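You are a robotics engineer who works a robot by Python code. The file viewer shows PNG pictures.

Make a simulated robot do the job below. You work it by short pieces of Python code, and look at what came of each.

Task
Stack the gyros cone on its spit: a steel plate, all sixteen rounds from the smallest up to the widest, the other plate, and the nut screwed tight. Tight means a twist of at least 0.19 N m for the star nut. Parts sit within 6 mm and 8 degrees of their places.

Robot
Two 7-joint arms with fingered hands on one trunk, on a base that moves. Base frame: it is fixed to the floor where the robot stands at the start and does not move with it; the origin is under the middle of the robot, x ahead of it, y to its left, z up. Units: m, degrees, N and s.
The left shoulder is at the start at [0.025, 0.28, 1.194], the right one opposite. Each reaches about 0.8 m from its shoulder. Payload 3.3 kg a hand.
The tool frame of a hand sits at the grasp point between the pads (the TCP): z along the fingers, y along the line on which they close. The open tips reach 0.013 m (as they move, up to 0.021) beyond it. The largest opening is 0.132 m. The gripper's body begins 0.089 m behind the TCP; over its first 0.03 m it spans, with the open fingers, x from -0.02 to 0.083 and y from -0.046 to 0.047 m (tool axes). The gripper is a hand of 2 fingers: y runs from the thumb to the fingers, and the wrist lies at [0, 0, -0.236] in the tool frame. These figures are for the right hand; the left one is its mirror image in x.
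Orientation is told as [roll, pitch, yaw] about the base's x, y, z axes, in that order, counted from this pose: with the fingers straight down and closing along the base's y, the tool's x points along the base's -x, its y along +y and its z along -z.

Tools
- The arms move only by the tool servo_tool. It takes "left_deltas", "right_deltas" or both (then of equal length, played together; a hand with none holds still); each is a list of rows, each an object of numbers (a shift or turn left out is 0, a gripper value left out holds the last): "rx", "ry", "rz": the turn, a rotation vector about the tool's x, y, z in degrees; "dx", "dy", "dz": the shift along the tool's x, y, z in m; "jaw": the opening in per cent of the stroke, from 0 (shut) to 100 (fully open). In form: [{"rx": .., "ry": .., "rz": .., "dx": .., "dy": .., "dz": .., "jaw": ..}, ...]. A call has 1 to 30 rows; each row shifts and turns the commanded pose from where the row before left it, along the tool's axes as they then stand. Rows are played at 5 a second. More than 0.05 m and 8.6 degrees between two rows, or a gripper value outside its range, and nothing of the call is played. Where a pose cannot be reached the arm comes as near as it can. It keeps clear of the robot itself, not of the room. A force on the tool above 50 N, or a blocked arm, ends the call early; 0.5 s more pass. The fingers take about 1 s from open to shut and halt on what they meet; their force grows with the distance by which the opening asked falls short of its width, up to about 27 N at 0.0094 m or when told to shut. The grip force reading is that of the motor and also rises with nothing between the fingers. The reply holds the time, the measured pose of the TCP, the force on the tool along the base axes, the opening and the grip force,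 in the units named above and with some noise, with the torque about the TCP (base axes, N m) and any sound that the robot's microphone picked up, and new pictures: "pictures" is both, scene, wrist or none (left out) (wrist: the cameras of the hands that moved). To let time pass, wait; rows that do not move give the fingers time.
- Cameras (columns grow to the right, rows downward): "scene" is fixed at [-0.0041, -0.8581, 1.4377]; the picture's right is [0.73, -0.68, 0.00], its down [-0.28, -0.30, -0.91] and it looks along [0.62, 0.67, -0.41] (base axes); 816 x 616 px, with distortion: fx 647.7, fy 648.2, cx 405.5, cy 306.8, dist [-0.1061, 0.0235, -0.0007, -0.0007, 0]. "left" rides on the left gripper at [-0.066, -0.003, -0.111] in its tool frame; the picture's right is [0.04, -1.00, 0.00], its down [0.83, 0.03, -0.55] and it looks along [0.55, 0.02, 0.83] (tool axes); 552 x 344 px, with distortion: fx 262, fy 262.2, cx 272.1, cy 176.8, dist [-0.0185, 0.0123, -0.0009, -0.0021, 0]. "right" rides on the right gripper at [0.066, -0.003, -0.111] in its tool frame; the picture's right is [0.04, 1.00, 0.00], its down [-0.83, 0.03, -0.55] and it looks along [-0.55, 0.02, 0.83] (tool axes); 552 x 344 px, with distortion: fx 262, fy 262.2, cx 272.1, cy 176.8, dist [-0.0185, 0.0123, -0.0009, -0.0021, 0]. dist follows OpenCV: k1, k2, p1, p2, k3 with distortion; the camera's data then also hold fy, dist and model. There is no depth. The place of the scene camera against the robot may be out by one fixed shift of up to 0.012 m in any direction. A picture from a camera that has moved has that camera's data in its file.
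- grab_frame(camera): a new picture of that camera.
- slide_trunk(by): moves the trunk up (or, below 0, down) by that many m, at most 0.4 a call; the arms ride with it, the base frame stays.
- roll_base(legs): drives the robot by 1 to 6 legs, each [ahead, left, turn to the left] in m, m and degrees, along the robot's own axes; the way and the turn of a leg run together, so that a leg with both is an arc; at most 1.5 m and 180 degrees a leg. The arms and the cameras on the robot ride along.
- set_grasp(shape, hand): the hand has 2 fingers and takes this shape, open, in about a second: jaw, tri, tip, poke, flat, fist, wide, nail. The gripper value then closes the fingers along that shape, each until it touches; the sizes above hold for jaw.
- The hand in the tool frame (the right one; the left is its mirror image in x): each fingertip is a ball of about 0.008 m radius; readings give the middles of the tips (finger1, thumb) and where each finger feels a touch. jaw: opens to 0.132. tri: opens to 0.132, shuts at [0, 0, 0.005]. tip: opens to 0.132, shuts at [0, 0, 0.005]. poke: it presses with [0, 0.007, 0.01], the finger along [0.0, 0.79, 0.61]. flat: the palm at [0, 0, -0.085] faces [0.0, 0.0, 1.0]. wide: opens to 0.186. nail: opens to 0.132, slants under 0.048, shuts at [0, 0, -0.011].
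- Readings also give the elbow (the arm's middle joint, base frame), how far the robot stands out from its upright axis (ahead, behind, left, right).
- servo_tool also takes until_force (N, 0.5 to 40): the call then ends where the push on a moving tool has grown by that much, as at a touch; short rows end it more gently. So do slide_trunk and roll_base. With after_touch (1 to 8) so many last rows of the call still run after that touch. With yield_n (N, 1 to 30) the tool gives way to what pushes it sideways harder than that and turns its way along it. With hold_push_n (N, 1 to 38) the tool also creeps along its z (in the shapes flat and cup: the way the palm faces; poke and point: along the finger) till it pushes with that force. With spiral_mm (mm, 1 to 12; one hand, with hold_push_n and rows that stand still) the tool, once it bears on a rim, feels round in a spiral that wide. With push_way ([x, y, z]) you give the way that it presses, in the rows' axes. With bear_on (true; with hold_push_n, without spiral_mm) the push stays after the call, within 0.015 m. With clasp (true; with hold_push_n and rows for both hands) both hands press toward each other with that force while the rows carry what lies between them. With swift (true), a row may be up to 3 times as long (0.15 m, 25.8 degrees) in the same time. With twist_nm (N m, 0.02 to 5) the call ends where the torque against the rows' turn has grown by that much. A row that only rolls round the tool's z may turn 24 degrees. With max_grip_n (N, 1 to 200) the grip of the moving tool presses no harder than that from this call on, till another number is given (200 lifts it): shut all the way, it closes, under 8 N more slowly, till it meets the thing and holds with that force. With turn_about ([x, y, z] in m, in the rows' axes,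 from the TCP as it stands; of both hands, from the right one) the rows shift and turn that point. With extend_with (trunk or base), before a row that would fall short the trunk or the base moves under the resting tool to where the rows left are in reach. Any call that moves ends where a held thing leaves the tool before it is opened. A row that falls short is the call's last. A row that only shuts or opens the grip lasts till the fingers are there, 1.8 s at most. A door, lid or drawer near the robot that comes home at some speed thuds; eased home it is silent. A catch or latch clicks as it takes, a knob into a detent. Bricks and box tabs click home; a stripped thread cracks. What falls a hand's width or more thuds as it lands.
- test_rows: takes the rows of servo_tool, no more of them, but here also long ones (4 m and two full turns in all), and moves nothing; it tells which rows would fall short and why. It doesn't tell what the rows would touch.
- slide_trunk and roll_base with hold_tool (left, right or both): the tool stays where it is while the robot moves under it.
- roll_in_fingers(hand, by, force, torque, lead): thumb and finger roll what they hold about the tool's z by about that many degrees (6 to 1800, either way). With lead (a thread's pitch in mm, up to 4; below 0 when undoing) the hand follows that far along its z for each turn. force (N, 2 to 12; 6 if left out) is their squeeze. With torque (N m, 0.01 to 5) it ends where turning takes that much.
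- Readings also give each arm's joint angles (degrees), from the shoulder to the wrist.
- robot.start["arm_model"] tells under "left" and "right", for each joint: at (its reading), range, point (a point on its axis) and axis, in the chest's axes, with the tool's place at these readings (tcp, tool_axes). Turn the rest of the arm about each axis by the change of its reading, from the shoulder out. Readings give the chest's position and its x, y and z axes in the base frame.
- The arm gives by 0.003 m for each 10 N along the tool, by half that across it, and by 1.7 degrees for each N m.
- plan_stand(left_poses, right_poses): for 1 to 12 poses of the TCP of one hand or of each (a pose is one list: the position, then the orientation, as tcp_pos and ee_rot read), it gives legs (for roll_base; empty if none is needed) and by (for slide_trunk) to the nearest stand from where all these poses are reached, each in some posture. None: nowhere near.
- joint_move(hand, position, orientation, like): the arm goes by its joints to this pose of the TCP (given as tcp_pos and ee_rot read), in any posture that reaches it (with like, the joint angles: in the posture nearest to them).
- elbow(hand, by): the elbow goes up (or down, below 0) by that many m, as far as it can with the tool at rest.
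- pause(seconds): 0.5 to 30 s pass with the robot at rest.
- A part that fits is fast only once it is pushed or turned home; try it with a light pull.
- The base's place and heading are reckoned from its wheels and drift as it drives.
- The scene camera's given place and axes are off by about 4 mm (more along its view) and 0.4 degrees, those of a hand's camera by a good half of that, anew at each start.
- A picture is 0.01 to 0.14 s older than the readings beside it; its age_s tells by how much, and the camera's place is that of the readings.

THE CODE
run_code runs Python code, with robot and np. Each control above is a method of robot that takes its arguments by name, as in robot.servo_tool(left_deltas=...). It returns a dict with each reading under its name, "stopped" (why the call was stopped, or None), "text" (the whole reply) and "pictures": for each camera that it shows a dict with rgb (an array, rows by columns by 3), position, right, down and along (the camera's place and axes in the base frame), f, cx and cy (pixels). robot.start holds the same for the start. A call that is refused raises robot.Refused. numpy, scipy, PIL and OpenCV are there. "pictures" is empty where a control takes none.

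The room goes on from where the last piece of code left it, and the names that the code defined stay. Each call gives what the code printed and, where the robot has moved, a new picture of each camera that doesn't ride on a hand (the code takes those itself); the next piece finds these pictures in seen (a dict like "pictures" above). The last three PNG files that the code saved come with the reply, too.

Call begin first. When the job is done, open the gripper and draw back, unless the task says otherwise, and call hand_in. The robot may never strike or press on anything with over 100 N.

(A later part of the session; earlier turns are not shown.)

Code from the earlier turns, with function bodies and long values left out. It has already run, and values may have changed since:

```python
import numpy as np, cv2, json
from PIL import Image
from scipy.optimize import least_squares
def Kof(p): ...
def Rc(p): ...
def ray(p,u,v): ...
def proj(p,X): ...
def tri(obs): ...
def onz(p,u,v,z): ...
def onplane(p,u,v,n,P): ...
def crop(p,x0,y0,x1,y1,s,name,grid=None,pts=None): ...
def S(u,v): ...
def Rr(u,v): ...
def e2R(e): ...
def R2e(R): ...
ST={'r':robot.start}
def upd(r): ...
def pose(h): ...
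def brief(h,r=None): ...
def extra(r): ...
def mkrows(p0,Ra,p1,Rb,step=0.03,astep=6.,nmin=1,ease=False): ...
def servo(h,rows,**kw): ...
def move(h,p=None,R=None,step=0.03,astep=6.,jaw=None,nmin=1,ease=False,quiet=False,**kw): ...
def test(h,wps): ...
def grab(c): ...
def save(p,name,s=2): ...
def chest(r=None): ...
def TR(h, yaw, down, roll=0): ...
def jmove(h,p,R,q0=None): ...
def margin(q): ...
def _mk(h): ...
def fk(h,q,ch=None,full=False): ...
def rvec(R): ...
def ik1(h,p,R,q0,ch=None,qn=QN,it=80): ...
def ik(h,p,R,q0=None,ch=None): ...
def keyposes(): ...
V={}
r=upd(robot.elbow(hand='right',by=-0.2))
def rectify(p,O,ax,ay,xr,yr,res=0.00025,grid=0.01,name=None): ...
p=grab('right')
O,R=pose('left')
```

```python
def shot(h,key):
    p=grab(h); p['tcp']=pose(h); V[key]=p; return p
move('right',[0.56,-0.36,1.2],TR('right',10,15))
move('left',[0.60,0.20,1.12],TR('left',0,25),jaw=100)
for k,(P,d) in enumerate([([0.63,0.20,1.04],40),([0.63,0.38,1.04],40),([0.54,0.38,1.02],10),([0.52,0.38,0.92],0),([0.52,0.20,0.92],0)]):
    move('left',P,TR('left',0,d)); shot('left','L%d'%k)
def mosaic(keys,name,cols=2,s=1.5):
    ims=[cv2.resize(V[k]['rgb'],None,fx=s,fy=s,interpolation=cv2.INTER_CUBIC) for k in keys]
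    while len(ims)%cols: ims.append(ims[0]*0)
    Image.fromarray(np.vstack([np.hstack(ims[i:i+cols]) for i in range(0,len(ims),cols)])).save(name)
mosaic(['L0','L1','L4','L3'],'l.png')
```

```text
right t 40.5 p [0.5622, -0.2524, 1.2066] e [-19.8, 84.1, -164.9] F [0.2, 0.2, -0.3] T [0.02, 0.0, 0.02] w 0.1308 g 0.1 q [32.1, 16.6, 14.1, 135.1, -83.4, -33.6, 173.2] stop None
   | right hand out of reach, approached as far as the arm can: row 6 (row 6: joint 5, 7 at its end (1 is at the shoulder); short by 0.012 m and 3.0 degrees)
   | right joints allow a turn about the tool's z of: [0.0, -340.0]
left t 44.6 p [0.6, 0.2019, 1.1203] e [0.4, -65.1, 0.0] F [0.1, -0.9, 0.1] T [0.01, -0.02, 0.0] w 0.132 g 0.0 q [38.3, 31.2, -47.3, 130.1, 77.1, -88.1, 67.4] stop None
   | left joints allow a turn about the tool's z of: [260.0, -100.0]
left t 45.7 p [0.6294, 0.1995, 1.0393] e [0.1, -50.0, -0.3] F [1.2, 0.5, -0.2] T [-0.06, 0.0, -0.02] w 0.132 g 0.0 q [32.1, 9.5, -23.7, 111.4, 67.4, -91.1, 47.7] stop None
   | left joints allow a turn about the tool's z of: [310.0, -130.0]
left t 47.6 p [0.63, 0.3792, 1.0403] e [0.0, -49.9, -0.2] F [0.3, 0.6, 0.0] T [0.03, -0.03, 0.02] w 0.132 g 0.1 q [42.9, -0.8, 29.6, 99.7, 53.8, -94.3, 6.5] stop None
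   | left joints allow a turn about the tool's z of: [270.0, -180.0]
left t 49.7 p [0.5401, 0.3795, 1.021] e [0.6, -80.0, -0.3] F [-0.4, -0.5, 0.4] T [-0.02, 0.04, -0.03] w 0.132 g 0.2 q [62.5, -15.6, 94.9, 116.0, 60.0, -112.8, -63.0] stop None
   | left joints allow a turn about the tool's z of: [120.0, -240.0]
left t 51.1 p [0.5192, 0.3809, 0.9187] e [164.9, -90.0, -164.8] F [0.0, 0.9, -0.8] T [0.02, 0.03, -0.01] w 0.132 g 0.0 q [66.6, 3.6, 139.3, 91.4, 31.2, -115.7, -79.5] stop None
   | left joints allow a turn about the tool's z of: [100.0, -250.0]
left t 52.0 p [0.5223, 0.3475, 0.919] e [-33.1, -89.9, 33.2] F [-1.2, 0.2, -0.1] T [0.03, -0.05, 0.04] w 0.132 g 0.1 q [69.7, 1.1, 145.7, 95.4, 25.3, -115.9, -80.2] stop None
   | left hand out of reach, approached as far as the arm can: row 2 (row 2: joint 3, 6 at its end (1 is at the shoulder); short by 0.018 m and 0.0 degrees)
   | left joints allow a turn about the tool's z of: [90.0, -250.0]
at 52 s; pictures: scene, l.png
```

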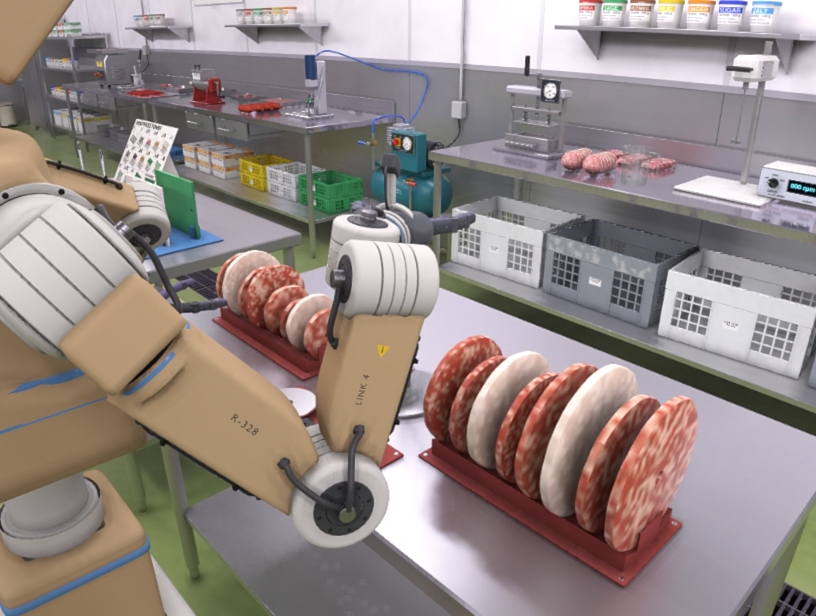

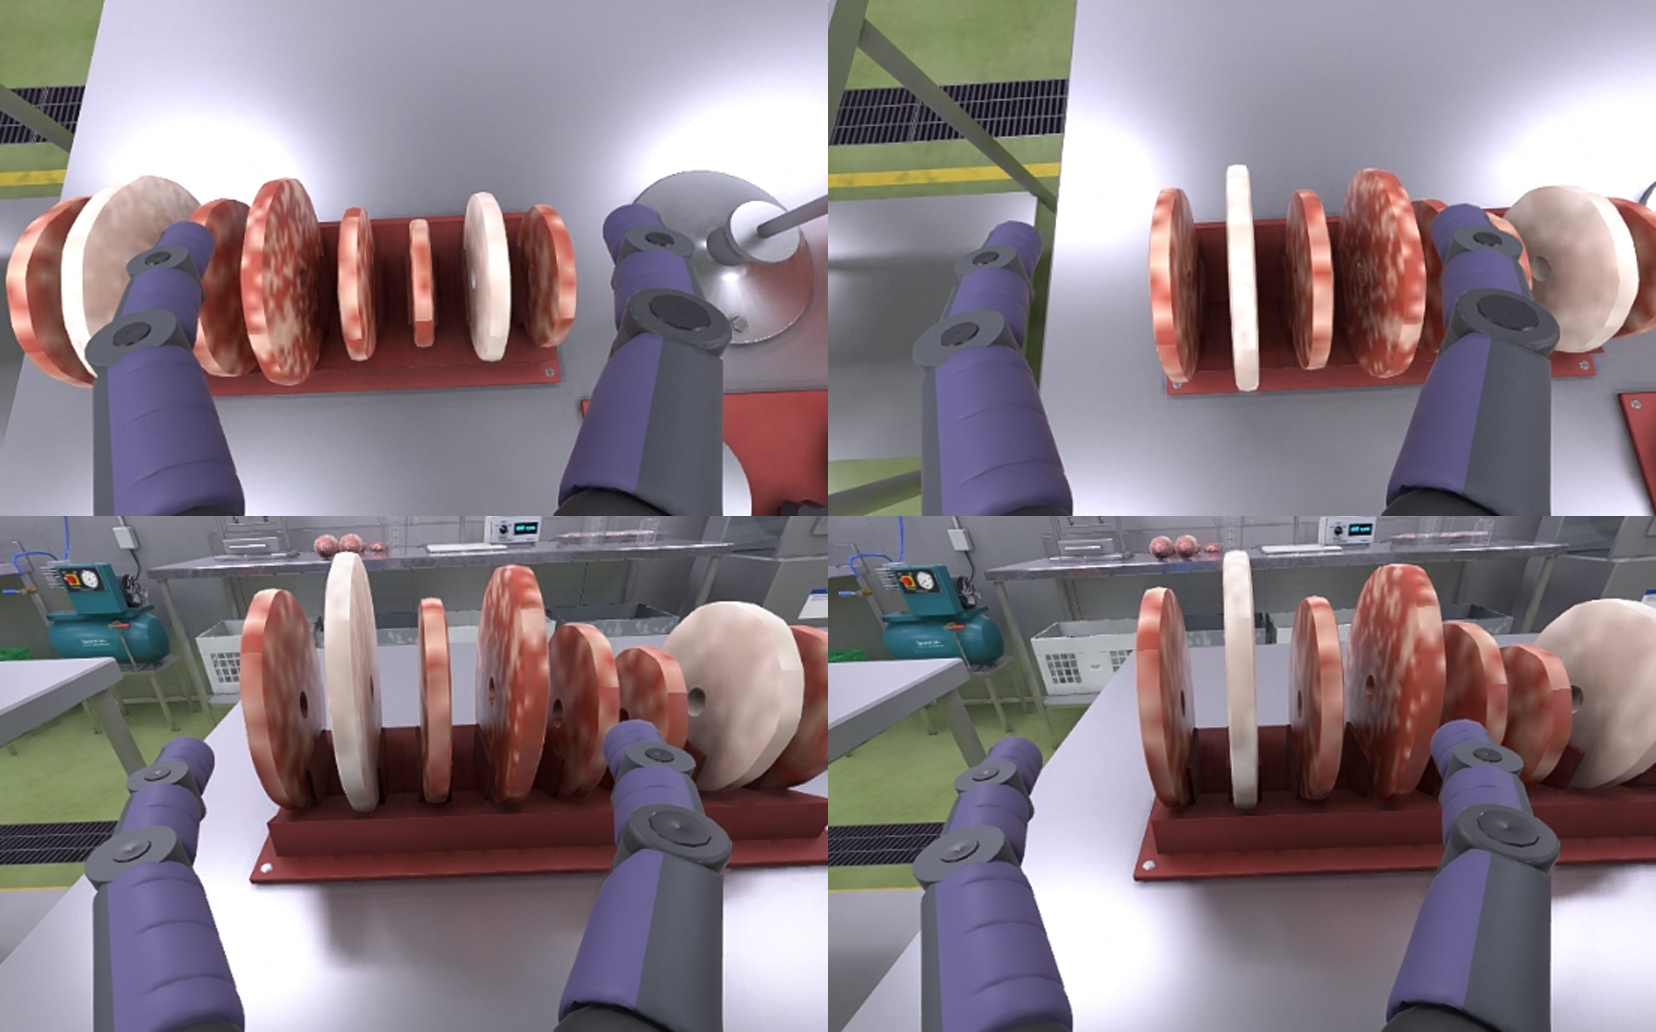

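```python
def servo(h,rows,**kw):
    r=None
    for i in range(0,len(rows),30):
        r=upd(robot.servo_tool(**{h+'_deltas':rows[i:i+30]},**kw))
        if r['stopped']: print('STOPPED',r['stopped']); break
        if 'out of reach' in r['text']: print('SHORT'); break
    return r
TH=0.014
def basis(n):
    n=np.array(n,float);n/=np.linalg.norm(n); a=np.cross(n,[0,0,1] if abs(n[2])<.8 else [0,1,0]); a/=np.linalg.norm(a); return n,a,np.cross(n,a)
ANG=np.linspace(0,2*np.pi,120,endpoint=False)
def ring(c,n,r,t):
    n,a,b=basis(n); C=np.array(c)+r*(np.outer(np.cos(ANG),a)+np.outer(np.sin(ANG),b))
    return np.vstack([C+n*t/2,C-n*t/2])
picks={'L0':((0,0),{0:((541,205),(556,347)),1:((483,192),(490,361)),2:((419,219),(425,347)),3:((356,207),(360,360)),4:((288,179),(288,384)),5:((230,199),(226,376)),6:((148,176),None),7:((80,197),(85,386))}),
'L1':((828,0),{7:((1167,188),(1179,382)),6:((1237,165),(1247,390)),5:((1304,189),(1315,369)),4:((1369,169),(1385,377)),3:((1428,200),None),1:((1560,185),(1582,352))}),
'L3':((828,516),{7:((1161,588),None),6:((1235,550),None),5:((1315,597),None),4:((1395,564),None),3:((1468,622),None),2:((1535,644),None),1:((1615,600),None)}),
'L4':((0,516),{7:((268,590),None),6:((345,552),None),5:((432,598),None),4:((514,565),None),3:((574,622),None),2:((637,646),None),1:((730,601),None)})}
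def fitpicks(picks,y0s,z0,r0,s=1.5):
    out=[]
    for i,y0 in enumerate(y0s):
        def f(x):
            e=[(x[0]-0.672)*100]
            for k,(o,d) in picks.items():
                if i not in d: continue
                uv=proj(V[k],ring(x[:3],[0,1,0],x[3],0)[:120])
                for q,j in zip(d[i],(uv[:,1].argmin(),uv[:,1].argmax())):
                    if q is None: continue
                    q=(np.array(q)-o+.5)/s-.5; e+=[(uv[j,0]-q[0])*.5,uv[j,1]-q[1]]
            return np.array(e)
        sol=least_squares(f,[0.672,y0,z0,r0],x_scale=0.01); out.append(sol.x); print(i,sol.x,np.abs(sol.fun).max().round(1))
    return out
A=fitpicks(picks,0.12+0.048*np.arange(8),0.87,0.06)
```

```text
0 [0.672  0.0851 0.8222 0.0619] 1.5
1 [0.6595 0.1464 0.8746 0.0615] 4.0
2 [0.6594 0.1921 0.8625 0.049 ] 4.7
3 [0.6588 0.2394 0.8705 0.0568] 3.7
4 [0.6584 0.2862 0.8876 0.0724] 1.9
5 [0.6577 0.3317 0.8797 0.0648] 1.4
6 [0.6572 0.3787 0.893  0.0771] 1.5
7 [0.6565 0.4281 0.8853 0.0681] 2.7
at 52 s; pictures: none, as the robot has not moved
```

```python
move('left',[0.54,0.38,1.03],TR('left',0,5))
move('left',[0.62,0.34,1.12],TR('left',0,5),jaw=40)
print(ST['r']['left_elbow'])
print(ik('left',[0.62,0.2,1.15],TR('left',-10,0,90)))
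```

```text
left t 53.8 p [0.5403, 0.3789, 1.0283] e [0.2, -85.1, -0.5] F [0.5, 0.1, 0.8] T [-0.01, -0.02, 0.01] w 0.132 g 0.0 q [80.2, -9.5, 123.2, 116.1, 25.1, -113.7, -56.5] stop None
   | left joints allow a turn about the tool's z of: [130.0, -230.0]
left t 56.0 p [0.6208, 0.3396, 1.1205] e [0.0, -85.0, 0.3] F [0.0, -0.9, 0.1] T [0.03, 0.03, -0.01] w 0.0588 g 2.5 q [103.5, -19.0, 133.1, 118.8, -9.2, -93.1, -31.1] stop None
   | left joints allow a turn about the tool's z of: [160.0, -10.0]
[0.3828, 0.1291, 1.308]
(array([ 10.6,  30.4,  -9.2, 125.1,  -5.8, -38.3,  35. ]), 0.0, 0.0)
at 56 s; pictures: scene
```

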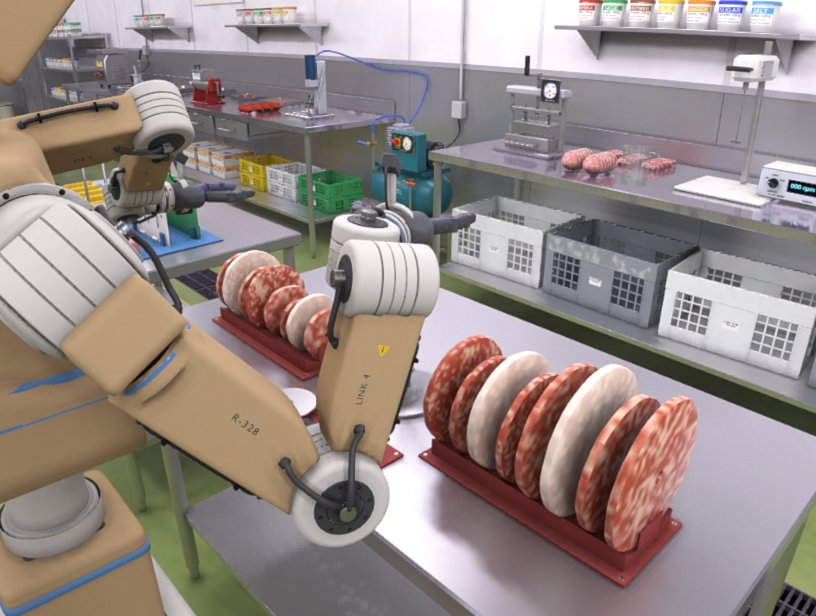

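```python
jmove('left',[0.66,0.2,1.15],TR('left',-5,0,90))
print(ST['r']['left_elbow'])
for P,R in [([0.6,-0.36,1.15],TR('right',0,20)),([0.6,-0.55,1.15],TR('right',0,20)),([0.62,-0.36,1.1],TR('right',0,35)),([0.62,-0.55,1.1],TR('right',0,35)),([0.52,-0.36,1.0],TR('right',0,5)),([0.52,-0.52,1.0],TR('right',0,5)),([0.62,-0.36,1.15],TR('right',0,20,180)),([0.62,-0.55,1.15],TR('right',0,20,180))]:
    print(P,ik('right',P,R))
```

```text
ik [ 16.9  19.8 -10.5 116.9  -0.1 -40.2  21.8] 0.0 0.0
left t 61.5 p [0.6597, 0.2014, 1.1488] e [90.0, 0.0, -95.0] F [-0.2, 0.3, -0.3] T [-0.01, 0.02, 0.0] w 0.0522 g 0.1 q [62.4, 55.6, -89.5, 116.4, 42.4, -46.2, 53.5] stop None
[0.266, 0.4252, 1.1749]
[0.6, -0.36, 1.15] (array([  80.2,   51.8,  -67.1,  132. ,  -81. ,  -62.7, -115.7]), 0.0, 0.0)
[0.6, -0.55, 1.15] (array([  12.3,   91.6,  -15.7,  118.3,  -17.9,  -26.4, -170.2]), 0.0, 0.0)
[0.62, -0.36, 1.1] (array([  79.5,   47.6,  -65.1,  117.8,  -81. ,  -48.8, -123.7]), 0.0, 0.0)
[0.62, -0.55, 1.1] (array([  43.7,   71.5,  -25.7,  104.4,  -56.5,  -26.6, -171.2]), 0.0, 0.0)
[0.52, -0.36, 1.0] (array([-22.2,   7.7,  -6.5, 126.2,   9.1, -18.1,  92.5]), 0.0, 0.0)
[0.52, -0.52, 1.0] (array([-28.1,  34. ,  12.3, 116.1,   1.6,  -6.7, 125.8]), 0.0, 0.0)
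[0.62, -0.36, 1.15] (array([ 23.4,  -0.5,  -0.4, 128.5,   5. , -81.3, -94.9]), 0.0, 0.0)
[0.62, -0.55, 1.15] (array([ 18.1,  77.3,  -8. , 113.4, -32.7, -28. ,   2.4]), 0.0, 0.0)
at 62 s; pictures: scene
```

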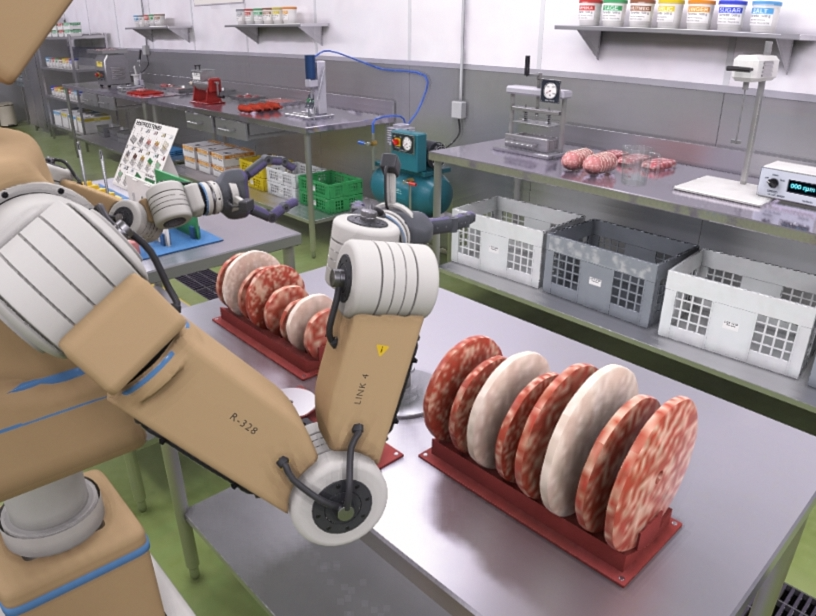

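```python
r=upd(robot.elbow(hand='left',by=-0.15)); brief('left'); print(r['left_elbow'])
for P,R in [([0.64,-0.22,1.2],TR('right',55,0)),([0.66,-0.22,1.18],TR('right',70,0)),([0.68,-0.22,1.15],TR('right',80,0)),([0.62,-0.2,1.15],TR('right',50,0))]:
    print(P,ik('right',P,R))
p=V['r2']; save(V['r1'],'r.png')
```

```text
left t 63.2 p [0.6594, 0.1998, 1.1485] e [89.7, 0.1, -95.1] F [0.9, -0.8, -0.3] T [-0.01, 0.01, 0.02] w 0.0522 g 0.1 q [19.4, 30.0, -20.4, 117.8, 8.0, -41.0, 28.6] stop None
[0.209, 0.3357, 1.0286]
[0.64, -0.22, 1.2] (array([ 48.9,  43.1, -34.2,  96.9, -31.7,   8.4, 153.7]), 0.0, 0.0)
[0.66, -0.22, 1.18] (array([ 66.3,  38.9, -53.6,  67.1, -34.6,  40. , 146.4]), 0.0, 0.0)
[0.68, -0.22, 1.15] (array([ 78.5,  24.1, -85. ,  29.5, -10. ,  74.5, 159.6]), 0.0, 0.0)
[0.62, -0.2, 1.15] (array([ 35.5,  39.3, -30.5, 105.3, -26.2,  -2.3, 146.5]), 0.0, 0.0)
at 63 s; pictures: scene, r.png
```

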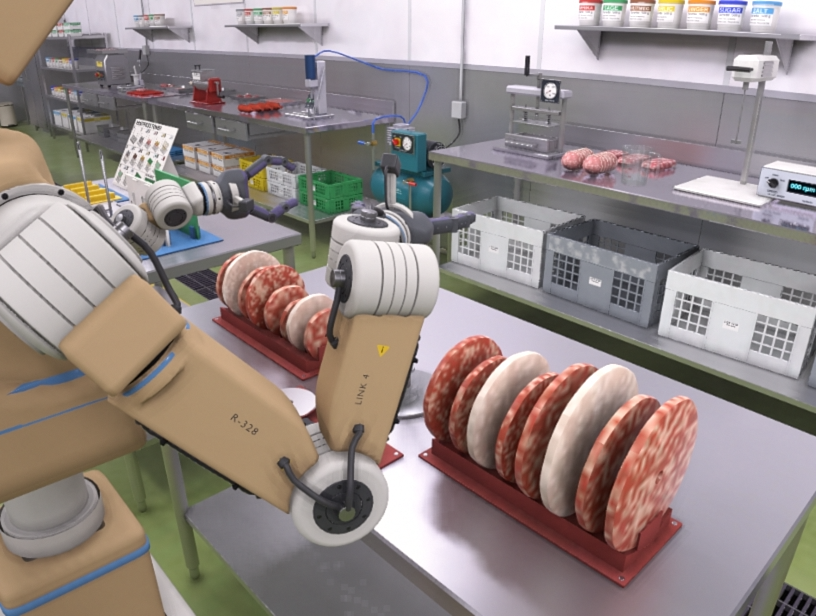

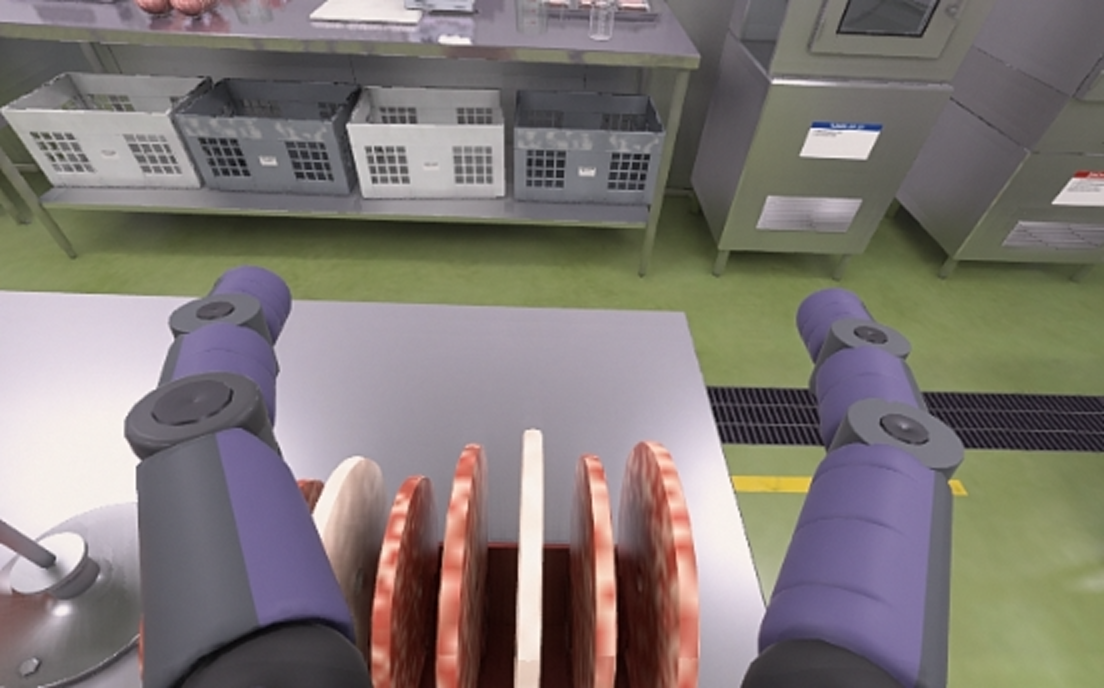

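```python
move('right',[0.62,-0.24,1.2],TR('right',50,0))
move('right',[0.64,-0.22,1.18],TR('right',55,0)); shot('right','O1')
for P,R in [([0.62,0.0,1.17],TR('left',-40,5)),([0.62,0.0,1.08],TR('left',-40,15)),([0.50,0.03,0.93],TR('left',-55,20)),([0.504,0.0,0.815],TR('left',-55,20)),([0.69,-0.08,1.13],TR('left',-45,20)),([0.69,-0.08,0.85],TR('left',-45,20))]:
    print(P,ik('left',P,R))
move('left',[0.62,0.02,1.17],TR('left',-40,5),jaw=100); shot('left','S1')
mosaic(['O1','S1'],'l.png')
```

```text
right t 64.3 p [0.6202, -0.2372, 1.2008] e [-49.4, 89.7, -179.1] F [0.2, -0.8, 0.2] T [0.03, 0.03, -0.03] w 0.1308 g 0.0 q [36.0, 18.2, 9.8, 104.1, -70.2, -11.6, 142.2] stop None
   | right joints allow a turn about the tool's z of: [30.0, -330.0]
right t 65.8 p [0.6406, -0.2219, 1.181] e [143.7, 89.8, 18.3] F [-0.2, 0.2, 0.1] T [0.0, 0.01, 0.0] w 0.1308 g 0.0 q [38.9, 17.3, 6.2, 91.7, -68.9, -6.2, 132.4] stop None
   | right joints allow a turn about the tool's z of: [40.0, -330.0]
[0.62, 0.0, 1.17] (array([ 40.1,  30.3, -33.7, 114.5, -27.6, -31. , 149.6]), 0.0, 0.0)
[0.62, 0.0, 1.08] (array([ 35.6,  29. , -35.4, 109.1, -30.3, -31.6, 145.6]), 0.0, 0.0)
[0.5, 0.03, 0.93] (array([ 11.4,  40.2, -33.8, 108.5, -27.9,  -6.9, 128.1]), 0.0, 0.0)
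[0.504, 0.0, 0.815] (array([ 10.4,  25.4, -37.1,  80.6, -24.8,   5.3, 107.8]), 0.0, 0.0)
[0.69, -0.08, 1.13] (array([ 59.8,  13.4, -41. ,  81.3, -42.1, -28.5, 149.7]), 0.0, 0.0)
[0.69, -0.08, 0.85] (array([ 48.9,  -6.7, -38.9,  14.5, -20.3,  17. , 103.2]), 0.0, 0.0)
left t 69.4 p [0.6201, 0.0209, 1.17] e [-1.2, -85.3, -38.7] F [1.0, -0.1, 0.0] T [0.0, -0.02, -0.02] w 0.1314 g 0.0 q [30.4, 14.6, -7.3, 115.1, -50.6, -33.4, 141.3] stop None
   | left joints allow a turn about the tool's z of: [330.0, -40.0]
at 69 s; pictures: scene, l.png
```

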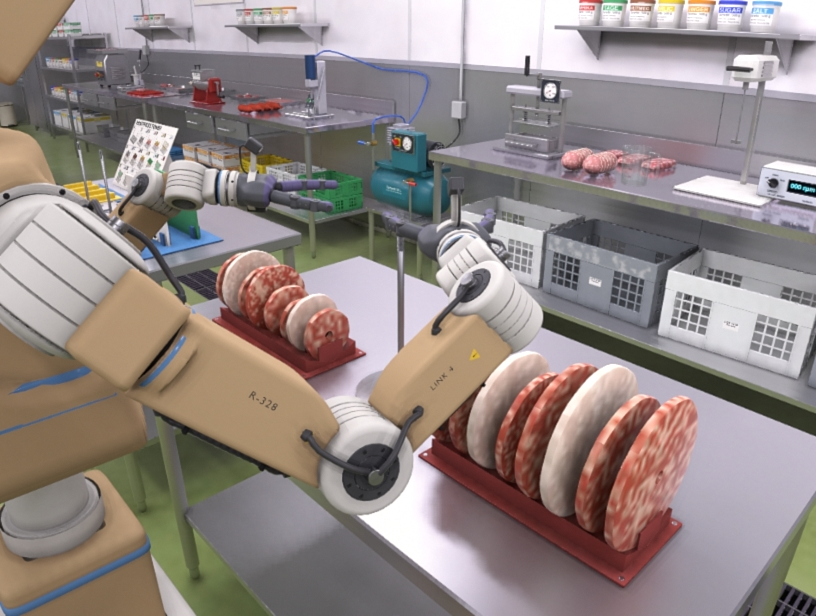

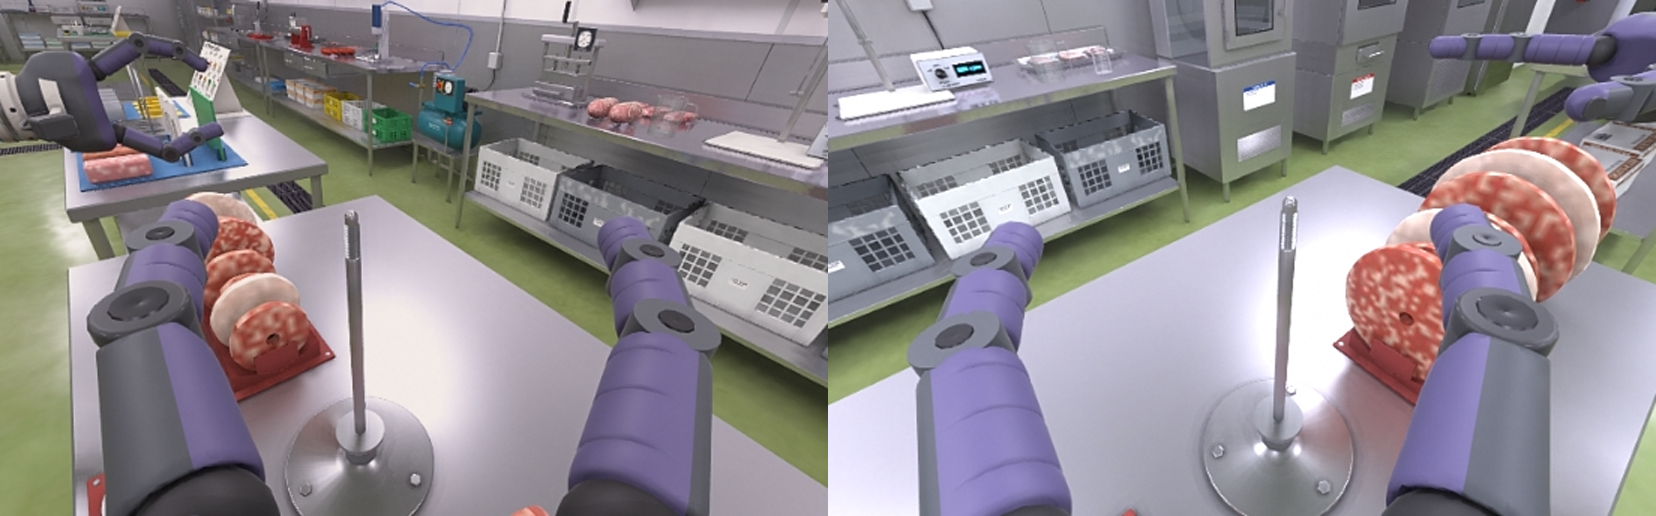

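```python
move('left',[0.68,-0.06,1.15],TR('left',-35,15)); shot('left','S2')
move('left',[0.66,-0.04,1.10],TR('left',-15,5)); shot('left','S3')
move('left',[0.56,0.02,1.05],TR('left',-40,15)); shot('left','S4')
move('left',[0.51,0.0,0.92],TR('left',-55,20)); shot('left','P1')
mosaic(['S2','S3','S4','P1'],'l.png')
```

```text
left t 71.3 p [0.6817, -0.0607, 1.1498] e [1.0, -74.7, -36.3] F [-0.4, 0.6, -0.5] T [0.01, -0.01, 0.01] w 0.1314 g 0.1 q [43.2, 1.8, -20.1, 95.8, -38.6, -49.6, 130.7] stop None
   | left joints allow a turn about the tool's z of: [360.0, -40.0]
left t 72.5 p [0.6569, -0.041, 1.1019] e [0.3, -84.9, -15.1] F [-1.1, -0.1, -0.7] T [0.0, 0.01, -0.02] w 0.1314 g 0.0 q [30.3, 3.0, -51.0, 100.6, 35.6, -41.2, 94.9] stop None
   | left joints allow a turn about the tool's z of: [360.0, -40.0]
left t 74.7 p [0.5635, 0.0197, 1.0478] e [-1.6, -75.3, -38.2] F [-0.6, 0.0, -0.4] T [0.02, 0.0, -0.02] w 0.1314 g 0.1 q [22.8, 37.8, -36.7, 121.6, -20.0, -31.5, 142.1] stop None
   | left joints allow a turn about the tool's z of: [320.0, -30.0]
left t 76.2 p [0.5087, 0.0007, 0.9213] e [0.6, -70.0, -55.7] F [-0.7, -0.1, 0.0] T [-0.02, -0.01, 0.0] w 0.1314 g 0.1 q [16.4, 38.5, -43.5, 106.2, -21.2, -8.8, 127.7] stop None
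   | left joints allow a turn about the tool's z of: [320.0, -70.0]
at 76 s; pictures: scene, l.png
```

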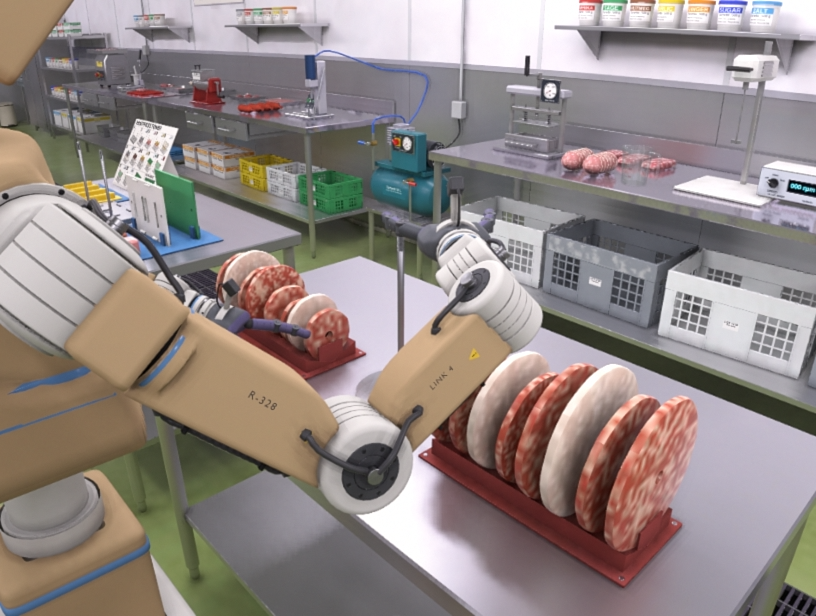

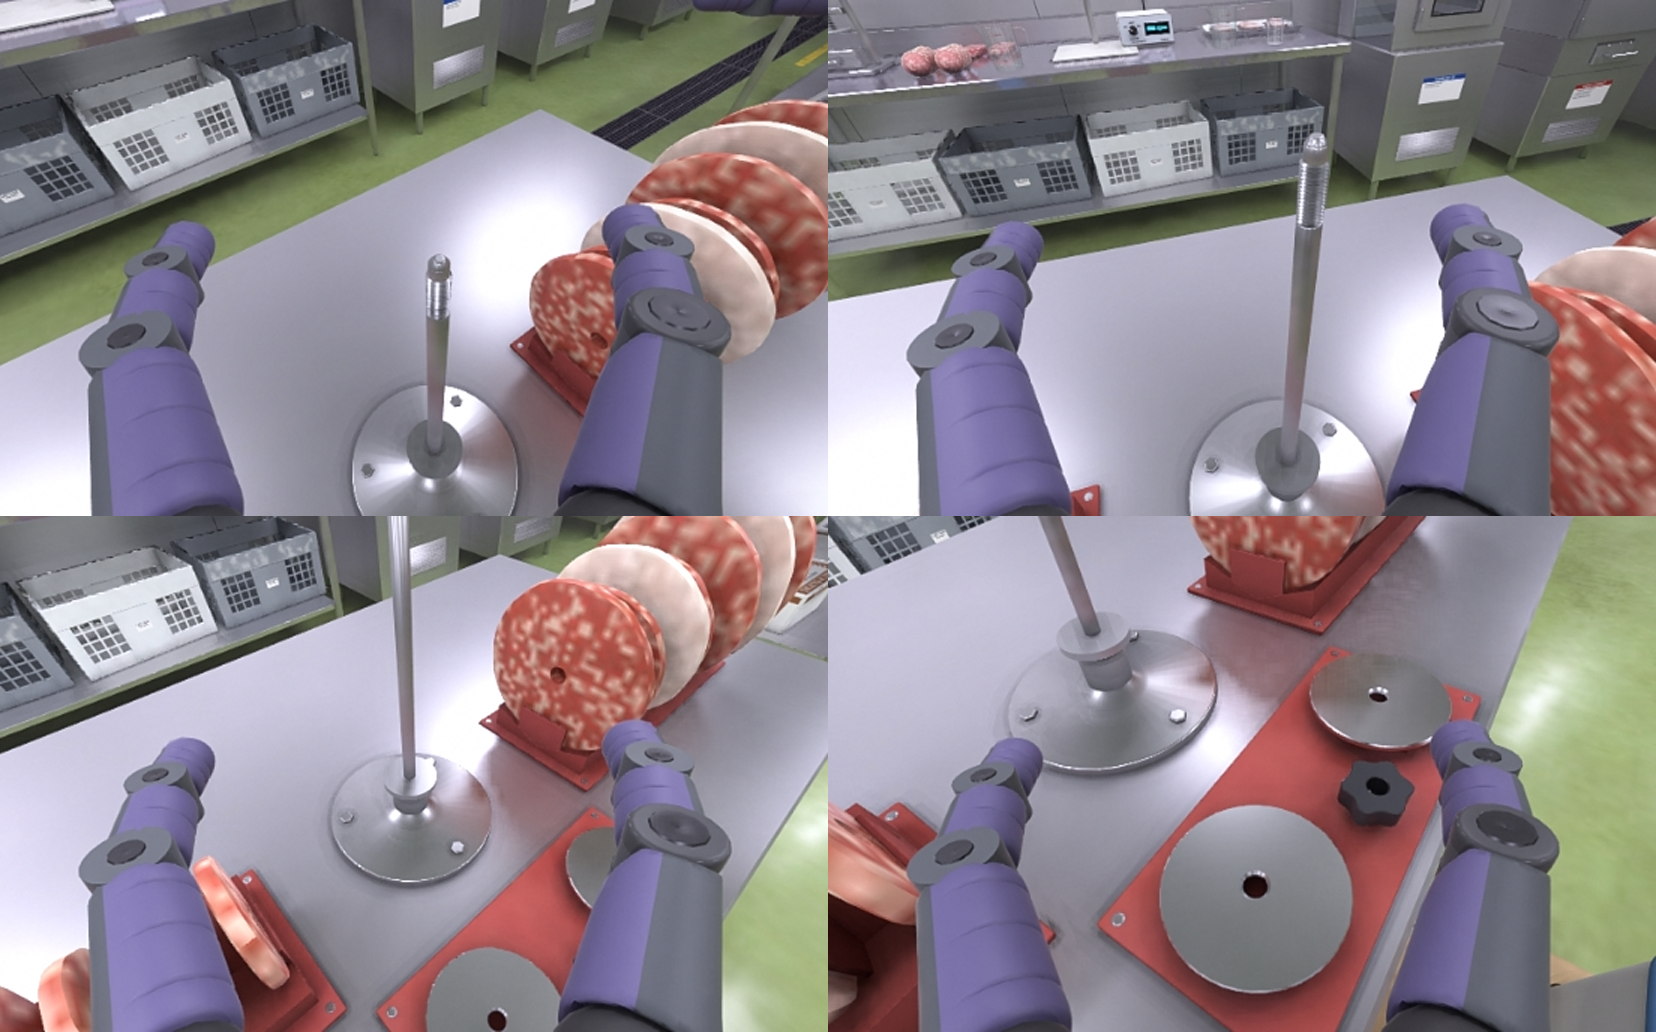

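```python
def rest(t=0.5): return upd(robot.pause(seconds=t))
for i in range(4):
    r=rest(); p=grab('left'); print(r['left_tcp_pos'],r['left_ee_rot'],r['left_ft_force'],r['left_ft_torque'],p['position'],p['along'])
print(r['text'])
shot('left','P1')
move('left',[0.475,0.045,0.86],TR('left',-55,8)); rest(); brief('left'); shot('left','P2')
save(V['P2'],'l.png',3)
```

```text
[0.5089, 0.0008, 0.9217] [0.6, -70.0, -55.6] [-0.1, -0.2, -0.3] [-0.03, 0.02, 0.01] [0.4592 0.0662 1.0205] [ 0.3602 -0.4713 -0.8051]
[0.509, 0.0009, 0.9218] [0.6, -70.0, -55.6] [-0.4, -0.2, 0.1] [0.03, 0.0, -0.01] [0.4589 0.0664 1.0211] [ 0.3617 -0.4705 -0.8048]
[0.509, 0.0008, 0.9218] [0.6, -70.0, -55.6] [0.2, -0.2, 0.9] [0.02, 0.01, 0.01] [0.4588 0.0664 1.0211] [ 0.3616 -0.4706 -0.8048]
[0.509, 0.0008, 0.9218] [0.6, -70.0, -55.6] [0.2, 0.0, -0.4] [0.02, -0.02, -0.02] [0.4588 0.0664 1.0211] [ 0.3616 -0.4706 -0.8048]
time: 78.2
left_tcp_pos: [0.509, 0.0008, 0.9218]
left_ee_rot: [0.6, -70.0, -55.6]
left_ft_force: [0.2, 0.0, -0.4]
left_mean force: [0.12, -0.01, -0.3]
left_ft_torque: [0.02, -0.02, -0.02]
left_gripper_width: 0.1314
left_grip_force: 0.1
left_shape: jaw
left_fingertips: [[0.0003, 0.0742, 0.005], [-0.0002, -0.0749, 0.0048]]
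left_joint angles: [16.5, 38.5, -43.5, 106.2, -21.3, -9.0, 127.9]
left_elbow: [0.1858, 0.3671, 1.0385]
right_tcp_pos: [0.64, -0.2238, 1.1808]
right_ee_rot: [147.6, 89.7, 22.1]
right_ft_force: [0.1, 0.6, 0.2]
right_mean force: [0.15, 0.17, -0.1]
right_ft_torque: [0.01, 0.02, -0.01]
right_gripper_width: 0.1308
right_grip_force: 0.1
right_shape: jaw
right_fingertips: [[-0.0002, 0.0732, 0.005], [-0.0002, -0.0739, 0.0039]]
right_joint angles: [39.0, 17.3, 6.2, 91.6, -68.9, -6.2, 132.4]
right_elbow: [0.2977, -0.4505, 1.068]
trunk travel left (down, up): [-0.546, 0.215]
robot x, y, heading: [0.0824, -0.0816, 0.2]
stands out: [0.633, 0.302, 0.522, 0.452]
chest position: [0.0864, -0.079, 1.2647]
chest axes: [[0.9999, 0.0021, -0.0143], [-0.0021, 1.0, 0.0], [0.0143, 0.0, 0.9999]]
left t 79.4 p [0.4746, 0.0454, 0.8602] e [0.6, -82.0, -55.4] F [-0.7, -0.4, -0.1] T [-0.03, 0.0, 0.0] w 0.1314 g 0.1 q [5.2, 38.6, -44.2, 88.5, -9.3, 22.6, 115.6] stop None
   | left joints allow a turn about the tool's z of: [320.0, -100.0]
left t 79.9 p [0.4741, 0.0454, 0.8599] e [0.5, -82.0, -55.4] F [-0.2, -0.7, -0.8] T [-0.01, -0.01, -0.03] w 0.1314 g 0.1 q [5.1, 38.6, -44.2, 88.6, -9.2, 22.6, 115.5] stop None
at 80 s; pictures: scene, l.png
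```

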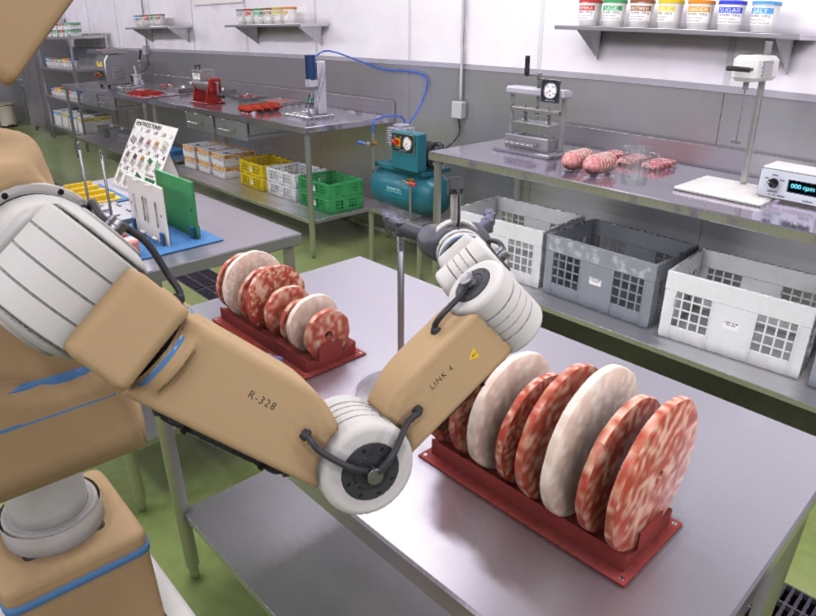

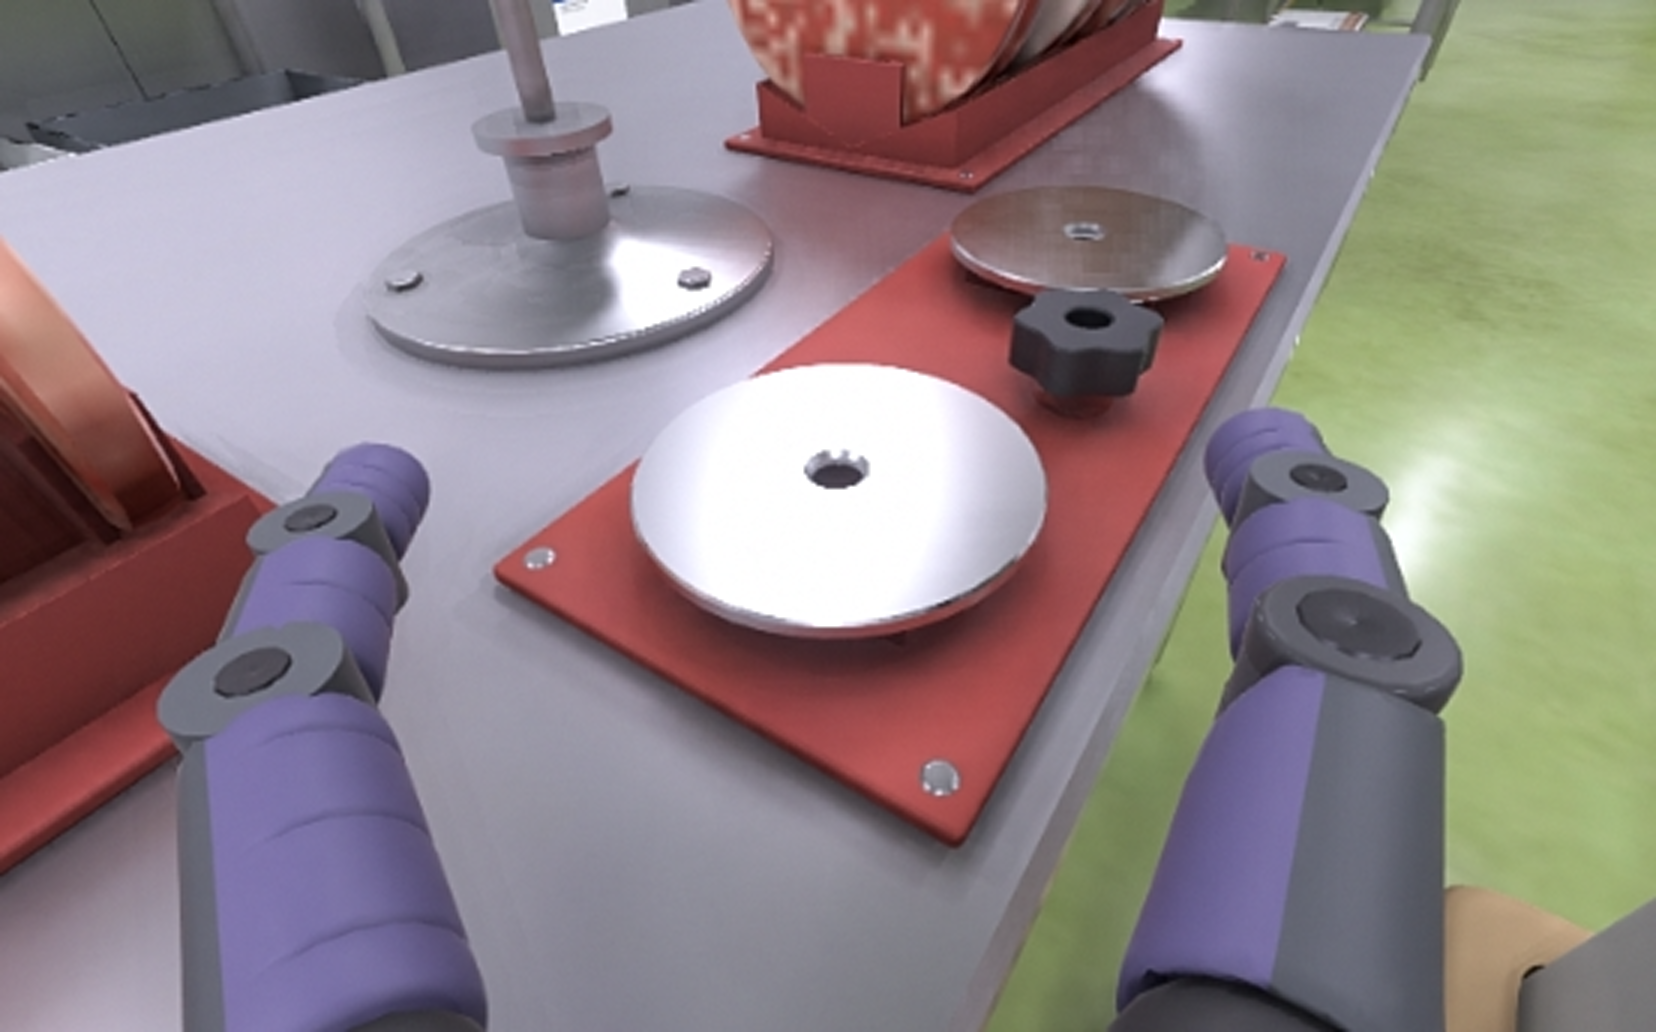

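```python
def zooms(keys,X,half=20,s=8,name='a.png',cols=4,pts=None):
    ims=[]
    for k in keys:
        p=V[k] if isinstance(k,str) else k; uv=proj(p,X)[0]; x0=int(round(uv[0]))-half; y0=int(round(uv[1]))-half
        pad=cv2.copyMakeBorder(p['rgb'],300,300,300,300,0)
        im=cv2.resize(pad[y0+300:y0+300+2*half,x0+300:x0+300+2*half],None,fx=s,fy=s,interpolation=cv2.INTER_CUBIC).copy()
        g=5 if half<=25 else 10 if half<=60 else 20
        for x in range((x0//g+1)*g,x0+2*half,g):
            c=int((x-x0+.5)*s); cv2.line(im,(c,0),(c,6),(255,255,0),1); cv2.putText(im,str(x),(c-10,16),0,0.33,(255,255,0),1)
        for y in range((y0//g+1)*g,y0+2*half,g):
            c=int((y-y0+.5)*s); cv2.line(im,(0,c),(6,c),(255,255,0),1); cv2.putText(im,str(y),(8,c+4),0,0.33,(255,255,0),1)
        for q in proj(p,X if pts is None else pts):
            cv2.circle(im,(int(round((q[0]-x0+.5)*s-.5)),int(round((q[1]-y0+.5)*s-.5))),1,(0,255,0),-1)
        if isinstance(k,str): cv2.putText(im,k,(im.shape[1]-40,im.shape[0]-8),0,0.5,(0,255,255),1)
        ims.append(im)
    cols=min(cols,len(ims))
    while len(ims)%cols: ims.append(ims[0]*0)
    Image.fromarray(np.vstack([np.hstack(ims[i:i+cols]) for i in range(0,len(ims),cols)])).save(name)
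def M(k,o,u,v,s=1.5): return (V[k],(u-o[0]+.5)/s-.5,(v-o[1]+.5)/s-.5)
tip=tri([M('S1',(828,0),1290,200),M('S2',(0,0),440,260),M('S3',(828,0),1317,137)]); print('tip',tip)
print('tipO',tri([M('S1',(828,0),1290,200),M('S2',(0,0),440,260),M('S3',(828,0),1317,137),M('O1',(0,0),351,213)]))
col=tri([M('S1',(828,0),1279,417),M('S2',(0,0),435,447),M('S3',(828,0),1288,458),M('S4',(0,516),409,775),M('P1',(828,516),1091,631),M('P2',(0,0),540,118,3)]); print('collar',col)
pl1=tri([M('S4',(0,516),497,1019),M('P1',(828,516),1255,884),M('P2',(0,0),836,468,3)]);print('plate',pl1)
print('plate2',tri([M('P1',(828,516),1378,694),M('P2',(0,0),1084,232,3)]))
print('nut',tri([M('P1',(828,516),1377,786),M('P2',(0,0),1088,317,3)]))
print('tray',tri([M('S4',(0,516),393,1012),M('P1',(828,516),1119,919),M('P2',(0,0),540,558,3)]))
print('screw',tri([M('S1',(828,0),1217,451),M('S2',(0,0),367,470),M('S3',(828,0),1212,465),M('S4',(0,516),346,817),M('P1',(828,516),1030,714),M('P2',(0,0),403,279,3),M('L0',(0,0),738,325)][:6]))
zooms(['S1','S2','S3','O1'],tip[0],20,10)
```

```text
tip (array([ 0.6918, -0.083 ,  1.1195]), [0.0016, 0.0005, 0.0016])
tipO (array([ 0.6911, -0.0824,  1.1204]), [0.0018, 0.0005, 0.0014, 0.0008])
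collar (array([ 0.6914, -0.0815,  0.863 ]), [0.0017, 0.0013, 0.002, 0.0012, 0.0016, 0.0006])
plate (array([0.502 , 0.0006, 0.8235]), [0.0002, 0.0002, 0.0001])
plate2 (array([ 0.5041, -0.1702,  0.824 ]), [0.0002, 0.0002])
nut (array([ 0.4721, -0.0832,  0.8349]), [0.0001, 0.0001])
tray (array([0.5566, 0.0524, 0.807 ]), [0.0006, 0.0004, 0.0002])
screw (array([ 0.7263, -0.0231,  0.8126]), [0.0021, 0.0007, 0.0021, 0.0013, 0.0007, 0.0007])
at 80 s; pictures: a.png
```

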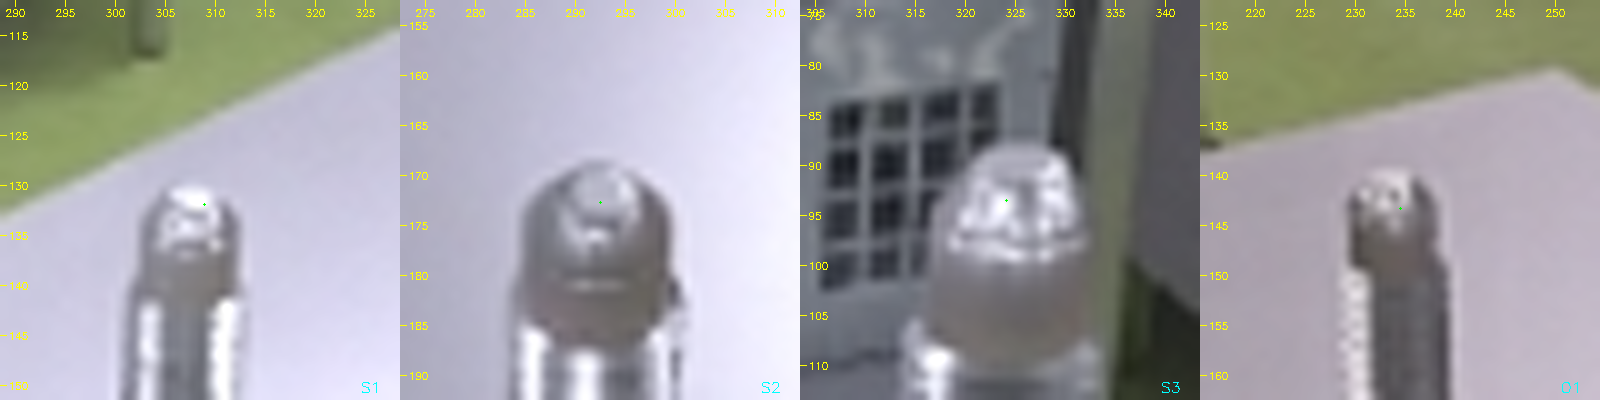

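```python
from scipy.ndimage import map_coordinates, gaussian_filter
def samp(img,uv):
    return np.stack([map_coordinates(img[...,c],[uv[...,1],uv[...,0]],order=1,mode='nearest') for c in range(img.shape[2])],-1)
def sil(p,c,n,r,t):
    # silhouette param: for each angle choose face that lies outermost in the picture
    uv=proj(p,ring(c,n,r,t)); N=len(ANG); a,b=uv[:N],uv[N:]
    mid=(a+b)/2; tg=np.roll(mid,-1,0)-np.roll(mid,1,0); nr=np.c_[tg[:,1],-tg[:,0]]; nr/=np.linalg.norm(nr,axis=1)[:,None]+1e-9
    if np.sum((mid-mid.mean(0))*nr)<0: nr=-nr
    sel=np.where(np.sum((a-b)*nr,1)>0,np.arange(N),np.arange(N)+N)
    return uv,sel,nr
def redness(rgb):
    f=rgb.astype(float)+8; return (np.log(f[...,0]/f[...,1])*100)[...,None]
def edges(img,P,nr,w,sign=None):
    s=np.arange(-w,w+.01,.25); Q=P[:,None,:]+s[None,:,None]*nr[:,None,:]
    d=samp(img,Q+.6*nr[:,None,:])-samp(img,Q-.6*nr[:,None,:])
    g=np.linalg.norm(d,axis=2) if sign is None else sign*d[...,0]
    g=gaussian_filter(g,(0,1.5)); gw=g*np.exp(-.5*(s/(w*1.2))**2)
    j=gw.argmax(1); ok=(j>0)&(j<len(s)-1)
    return P+s[j][:,None]*nr,g[np.arange(len(j)),j]*ok
def fitdisc(views,c,n,r,t,free='cr',ws=(5,3,2),mask=None,feat=None,sign=None,gmin=12,prior=None):
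    c=np.array(c,float); n0,a0,b0=basis(n); x=np.r_[c,r,0,0,t]
    idx=([0,1,2] if 'c' in free else [])+([0,1] if 'h' in free else [])+([3] if 'r' in free else [])+([4,5] if 'n' in free else [])+([6] if 't' in free else [])
    un=lambda x:(x[:3],n0+x[4]*10*a0+x[5]*10*b0,x[3],x[6])
    imgs=[(feat(p['rgb']) if feat else p['rgb'].astype(float)) for p in views]
    for w in ws:
        D=[]
        for p,img in zip(views,imgs):
            uv,sel,nr=sil(p,*un(x)); P=uv[sel]; E,g=edges(img,P,nr,w,sign)
            H,W=img.shape[:2]; ok=(g>gmin)&(P[:,0]>3)&(P[:,0]<W-4)&(P[:,1]>3)&(P[:,1]<H-4)
            if mask: ok&=mask(p,P,ring(*un(x))[sel])
            D.append((p,sel[ok],nr[ok],E[ok]))
        def f(y):
            z=x.copy(); z[idx]=y; Rg=ring(*un(z))
            e=[np.sum((proj(p,Rg[sel])-E)*nr,1) for p,sel,nr,E in D if len(sel)]
            if prior: e.append(prior(*un(z)))
            return np.concatenate(e)
        sol=least_squares(f,x[idx],loss='soft_l1',f_scale=.4,x_scale=.001); x[idx]=sol.x
    c,n,r,t=un(x)
    return dict(c=c,n=n/np.linalg.norm(n),r=r,t=t,med=float(np.median(np.abs(sol.fun))),N=len(sol.fun))
def show(d): print('c',d['c'],'n',d['n'],'r %.4f t %.4f med %.2f N %d'%(d['r'],d['t'],d['med'],d['N']))
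d=fitdisc([V['P1'],V['P2']],pl1[0]-[0,0,.002],[0,0,1],0.05,0.004,'cr',feat=redness,sign=1,gmin=8); show(d); PL=d
d2=fitdisc([V['P1'],V['P2']],pl1[0]-[0,0,.002],[0,0,1],0.05,0.004,'crt'); show(d2)
zooms(['P1','P2'],d['c'],80,5,pts=ring(d['c'],d['n'],d['r'],d['t']))
```

```text
c [0.5011 0.0017 0.8232] n [0. 0. 1.] r 0.0496 t 0.0040 med 0.23 N 221
c [0.5011 0.0017 0.8247] n [0. 0. 1.] r 0.0497 t 0.0003 med 0.21 N 240
at 80 s; pictures: a.png
```

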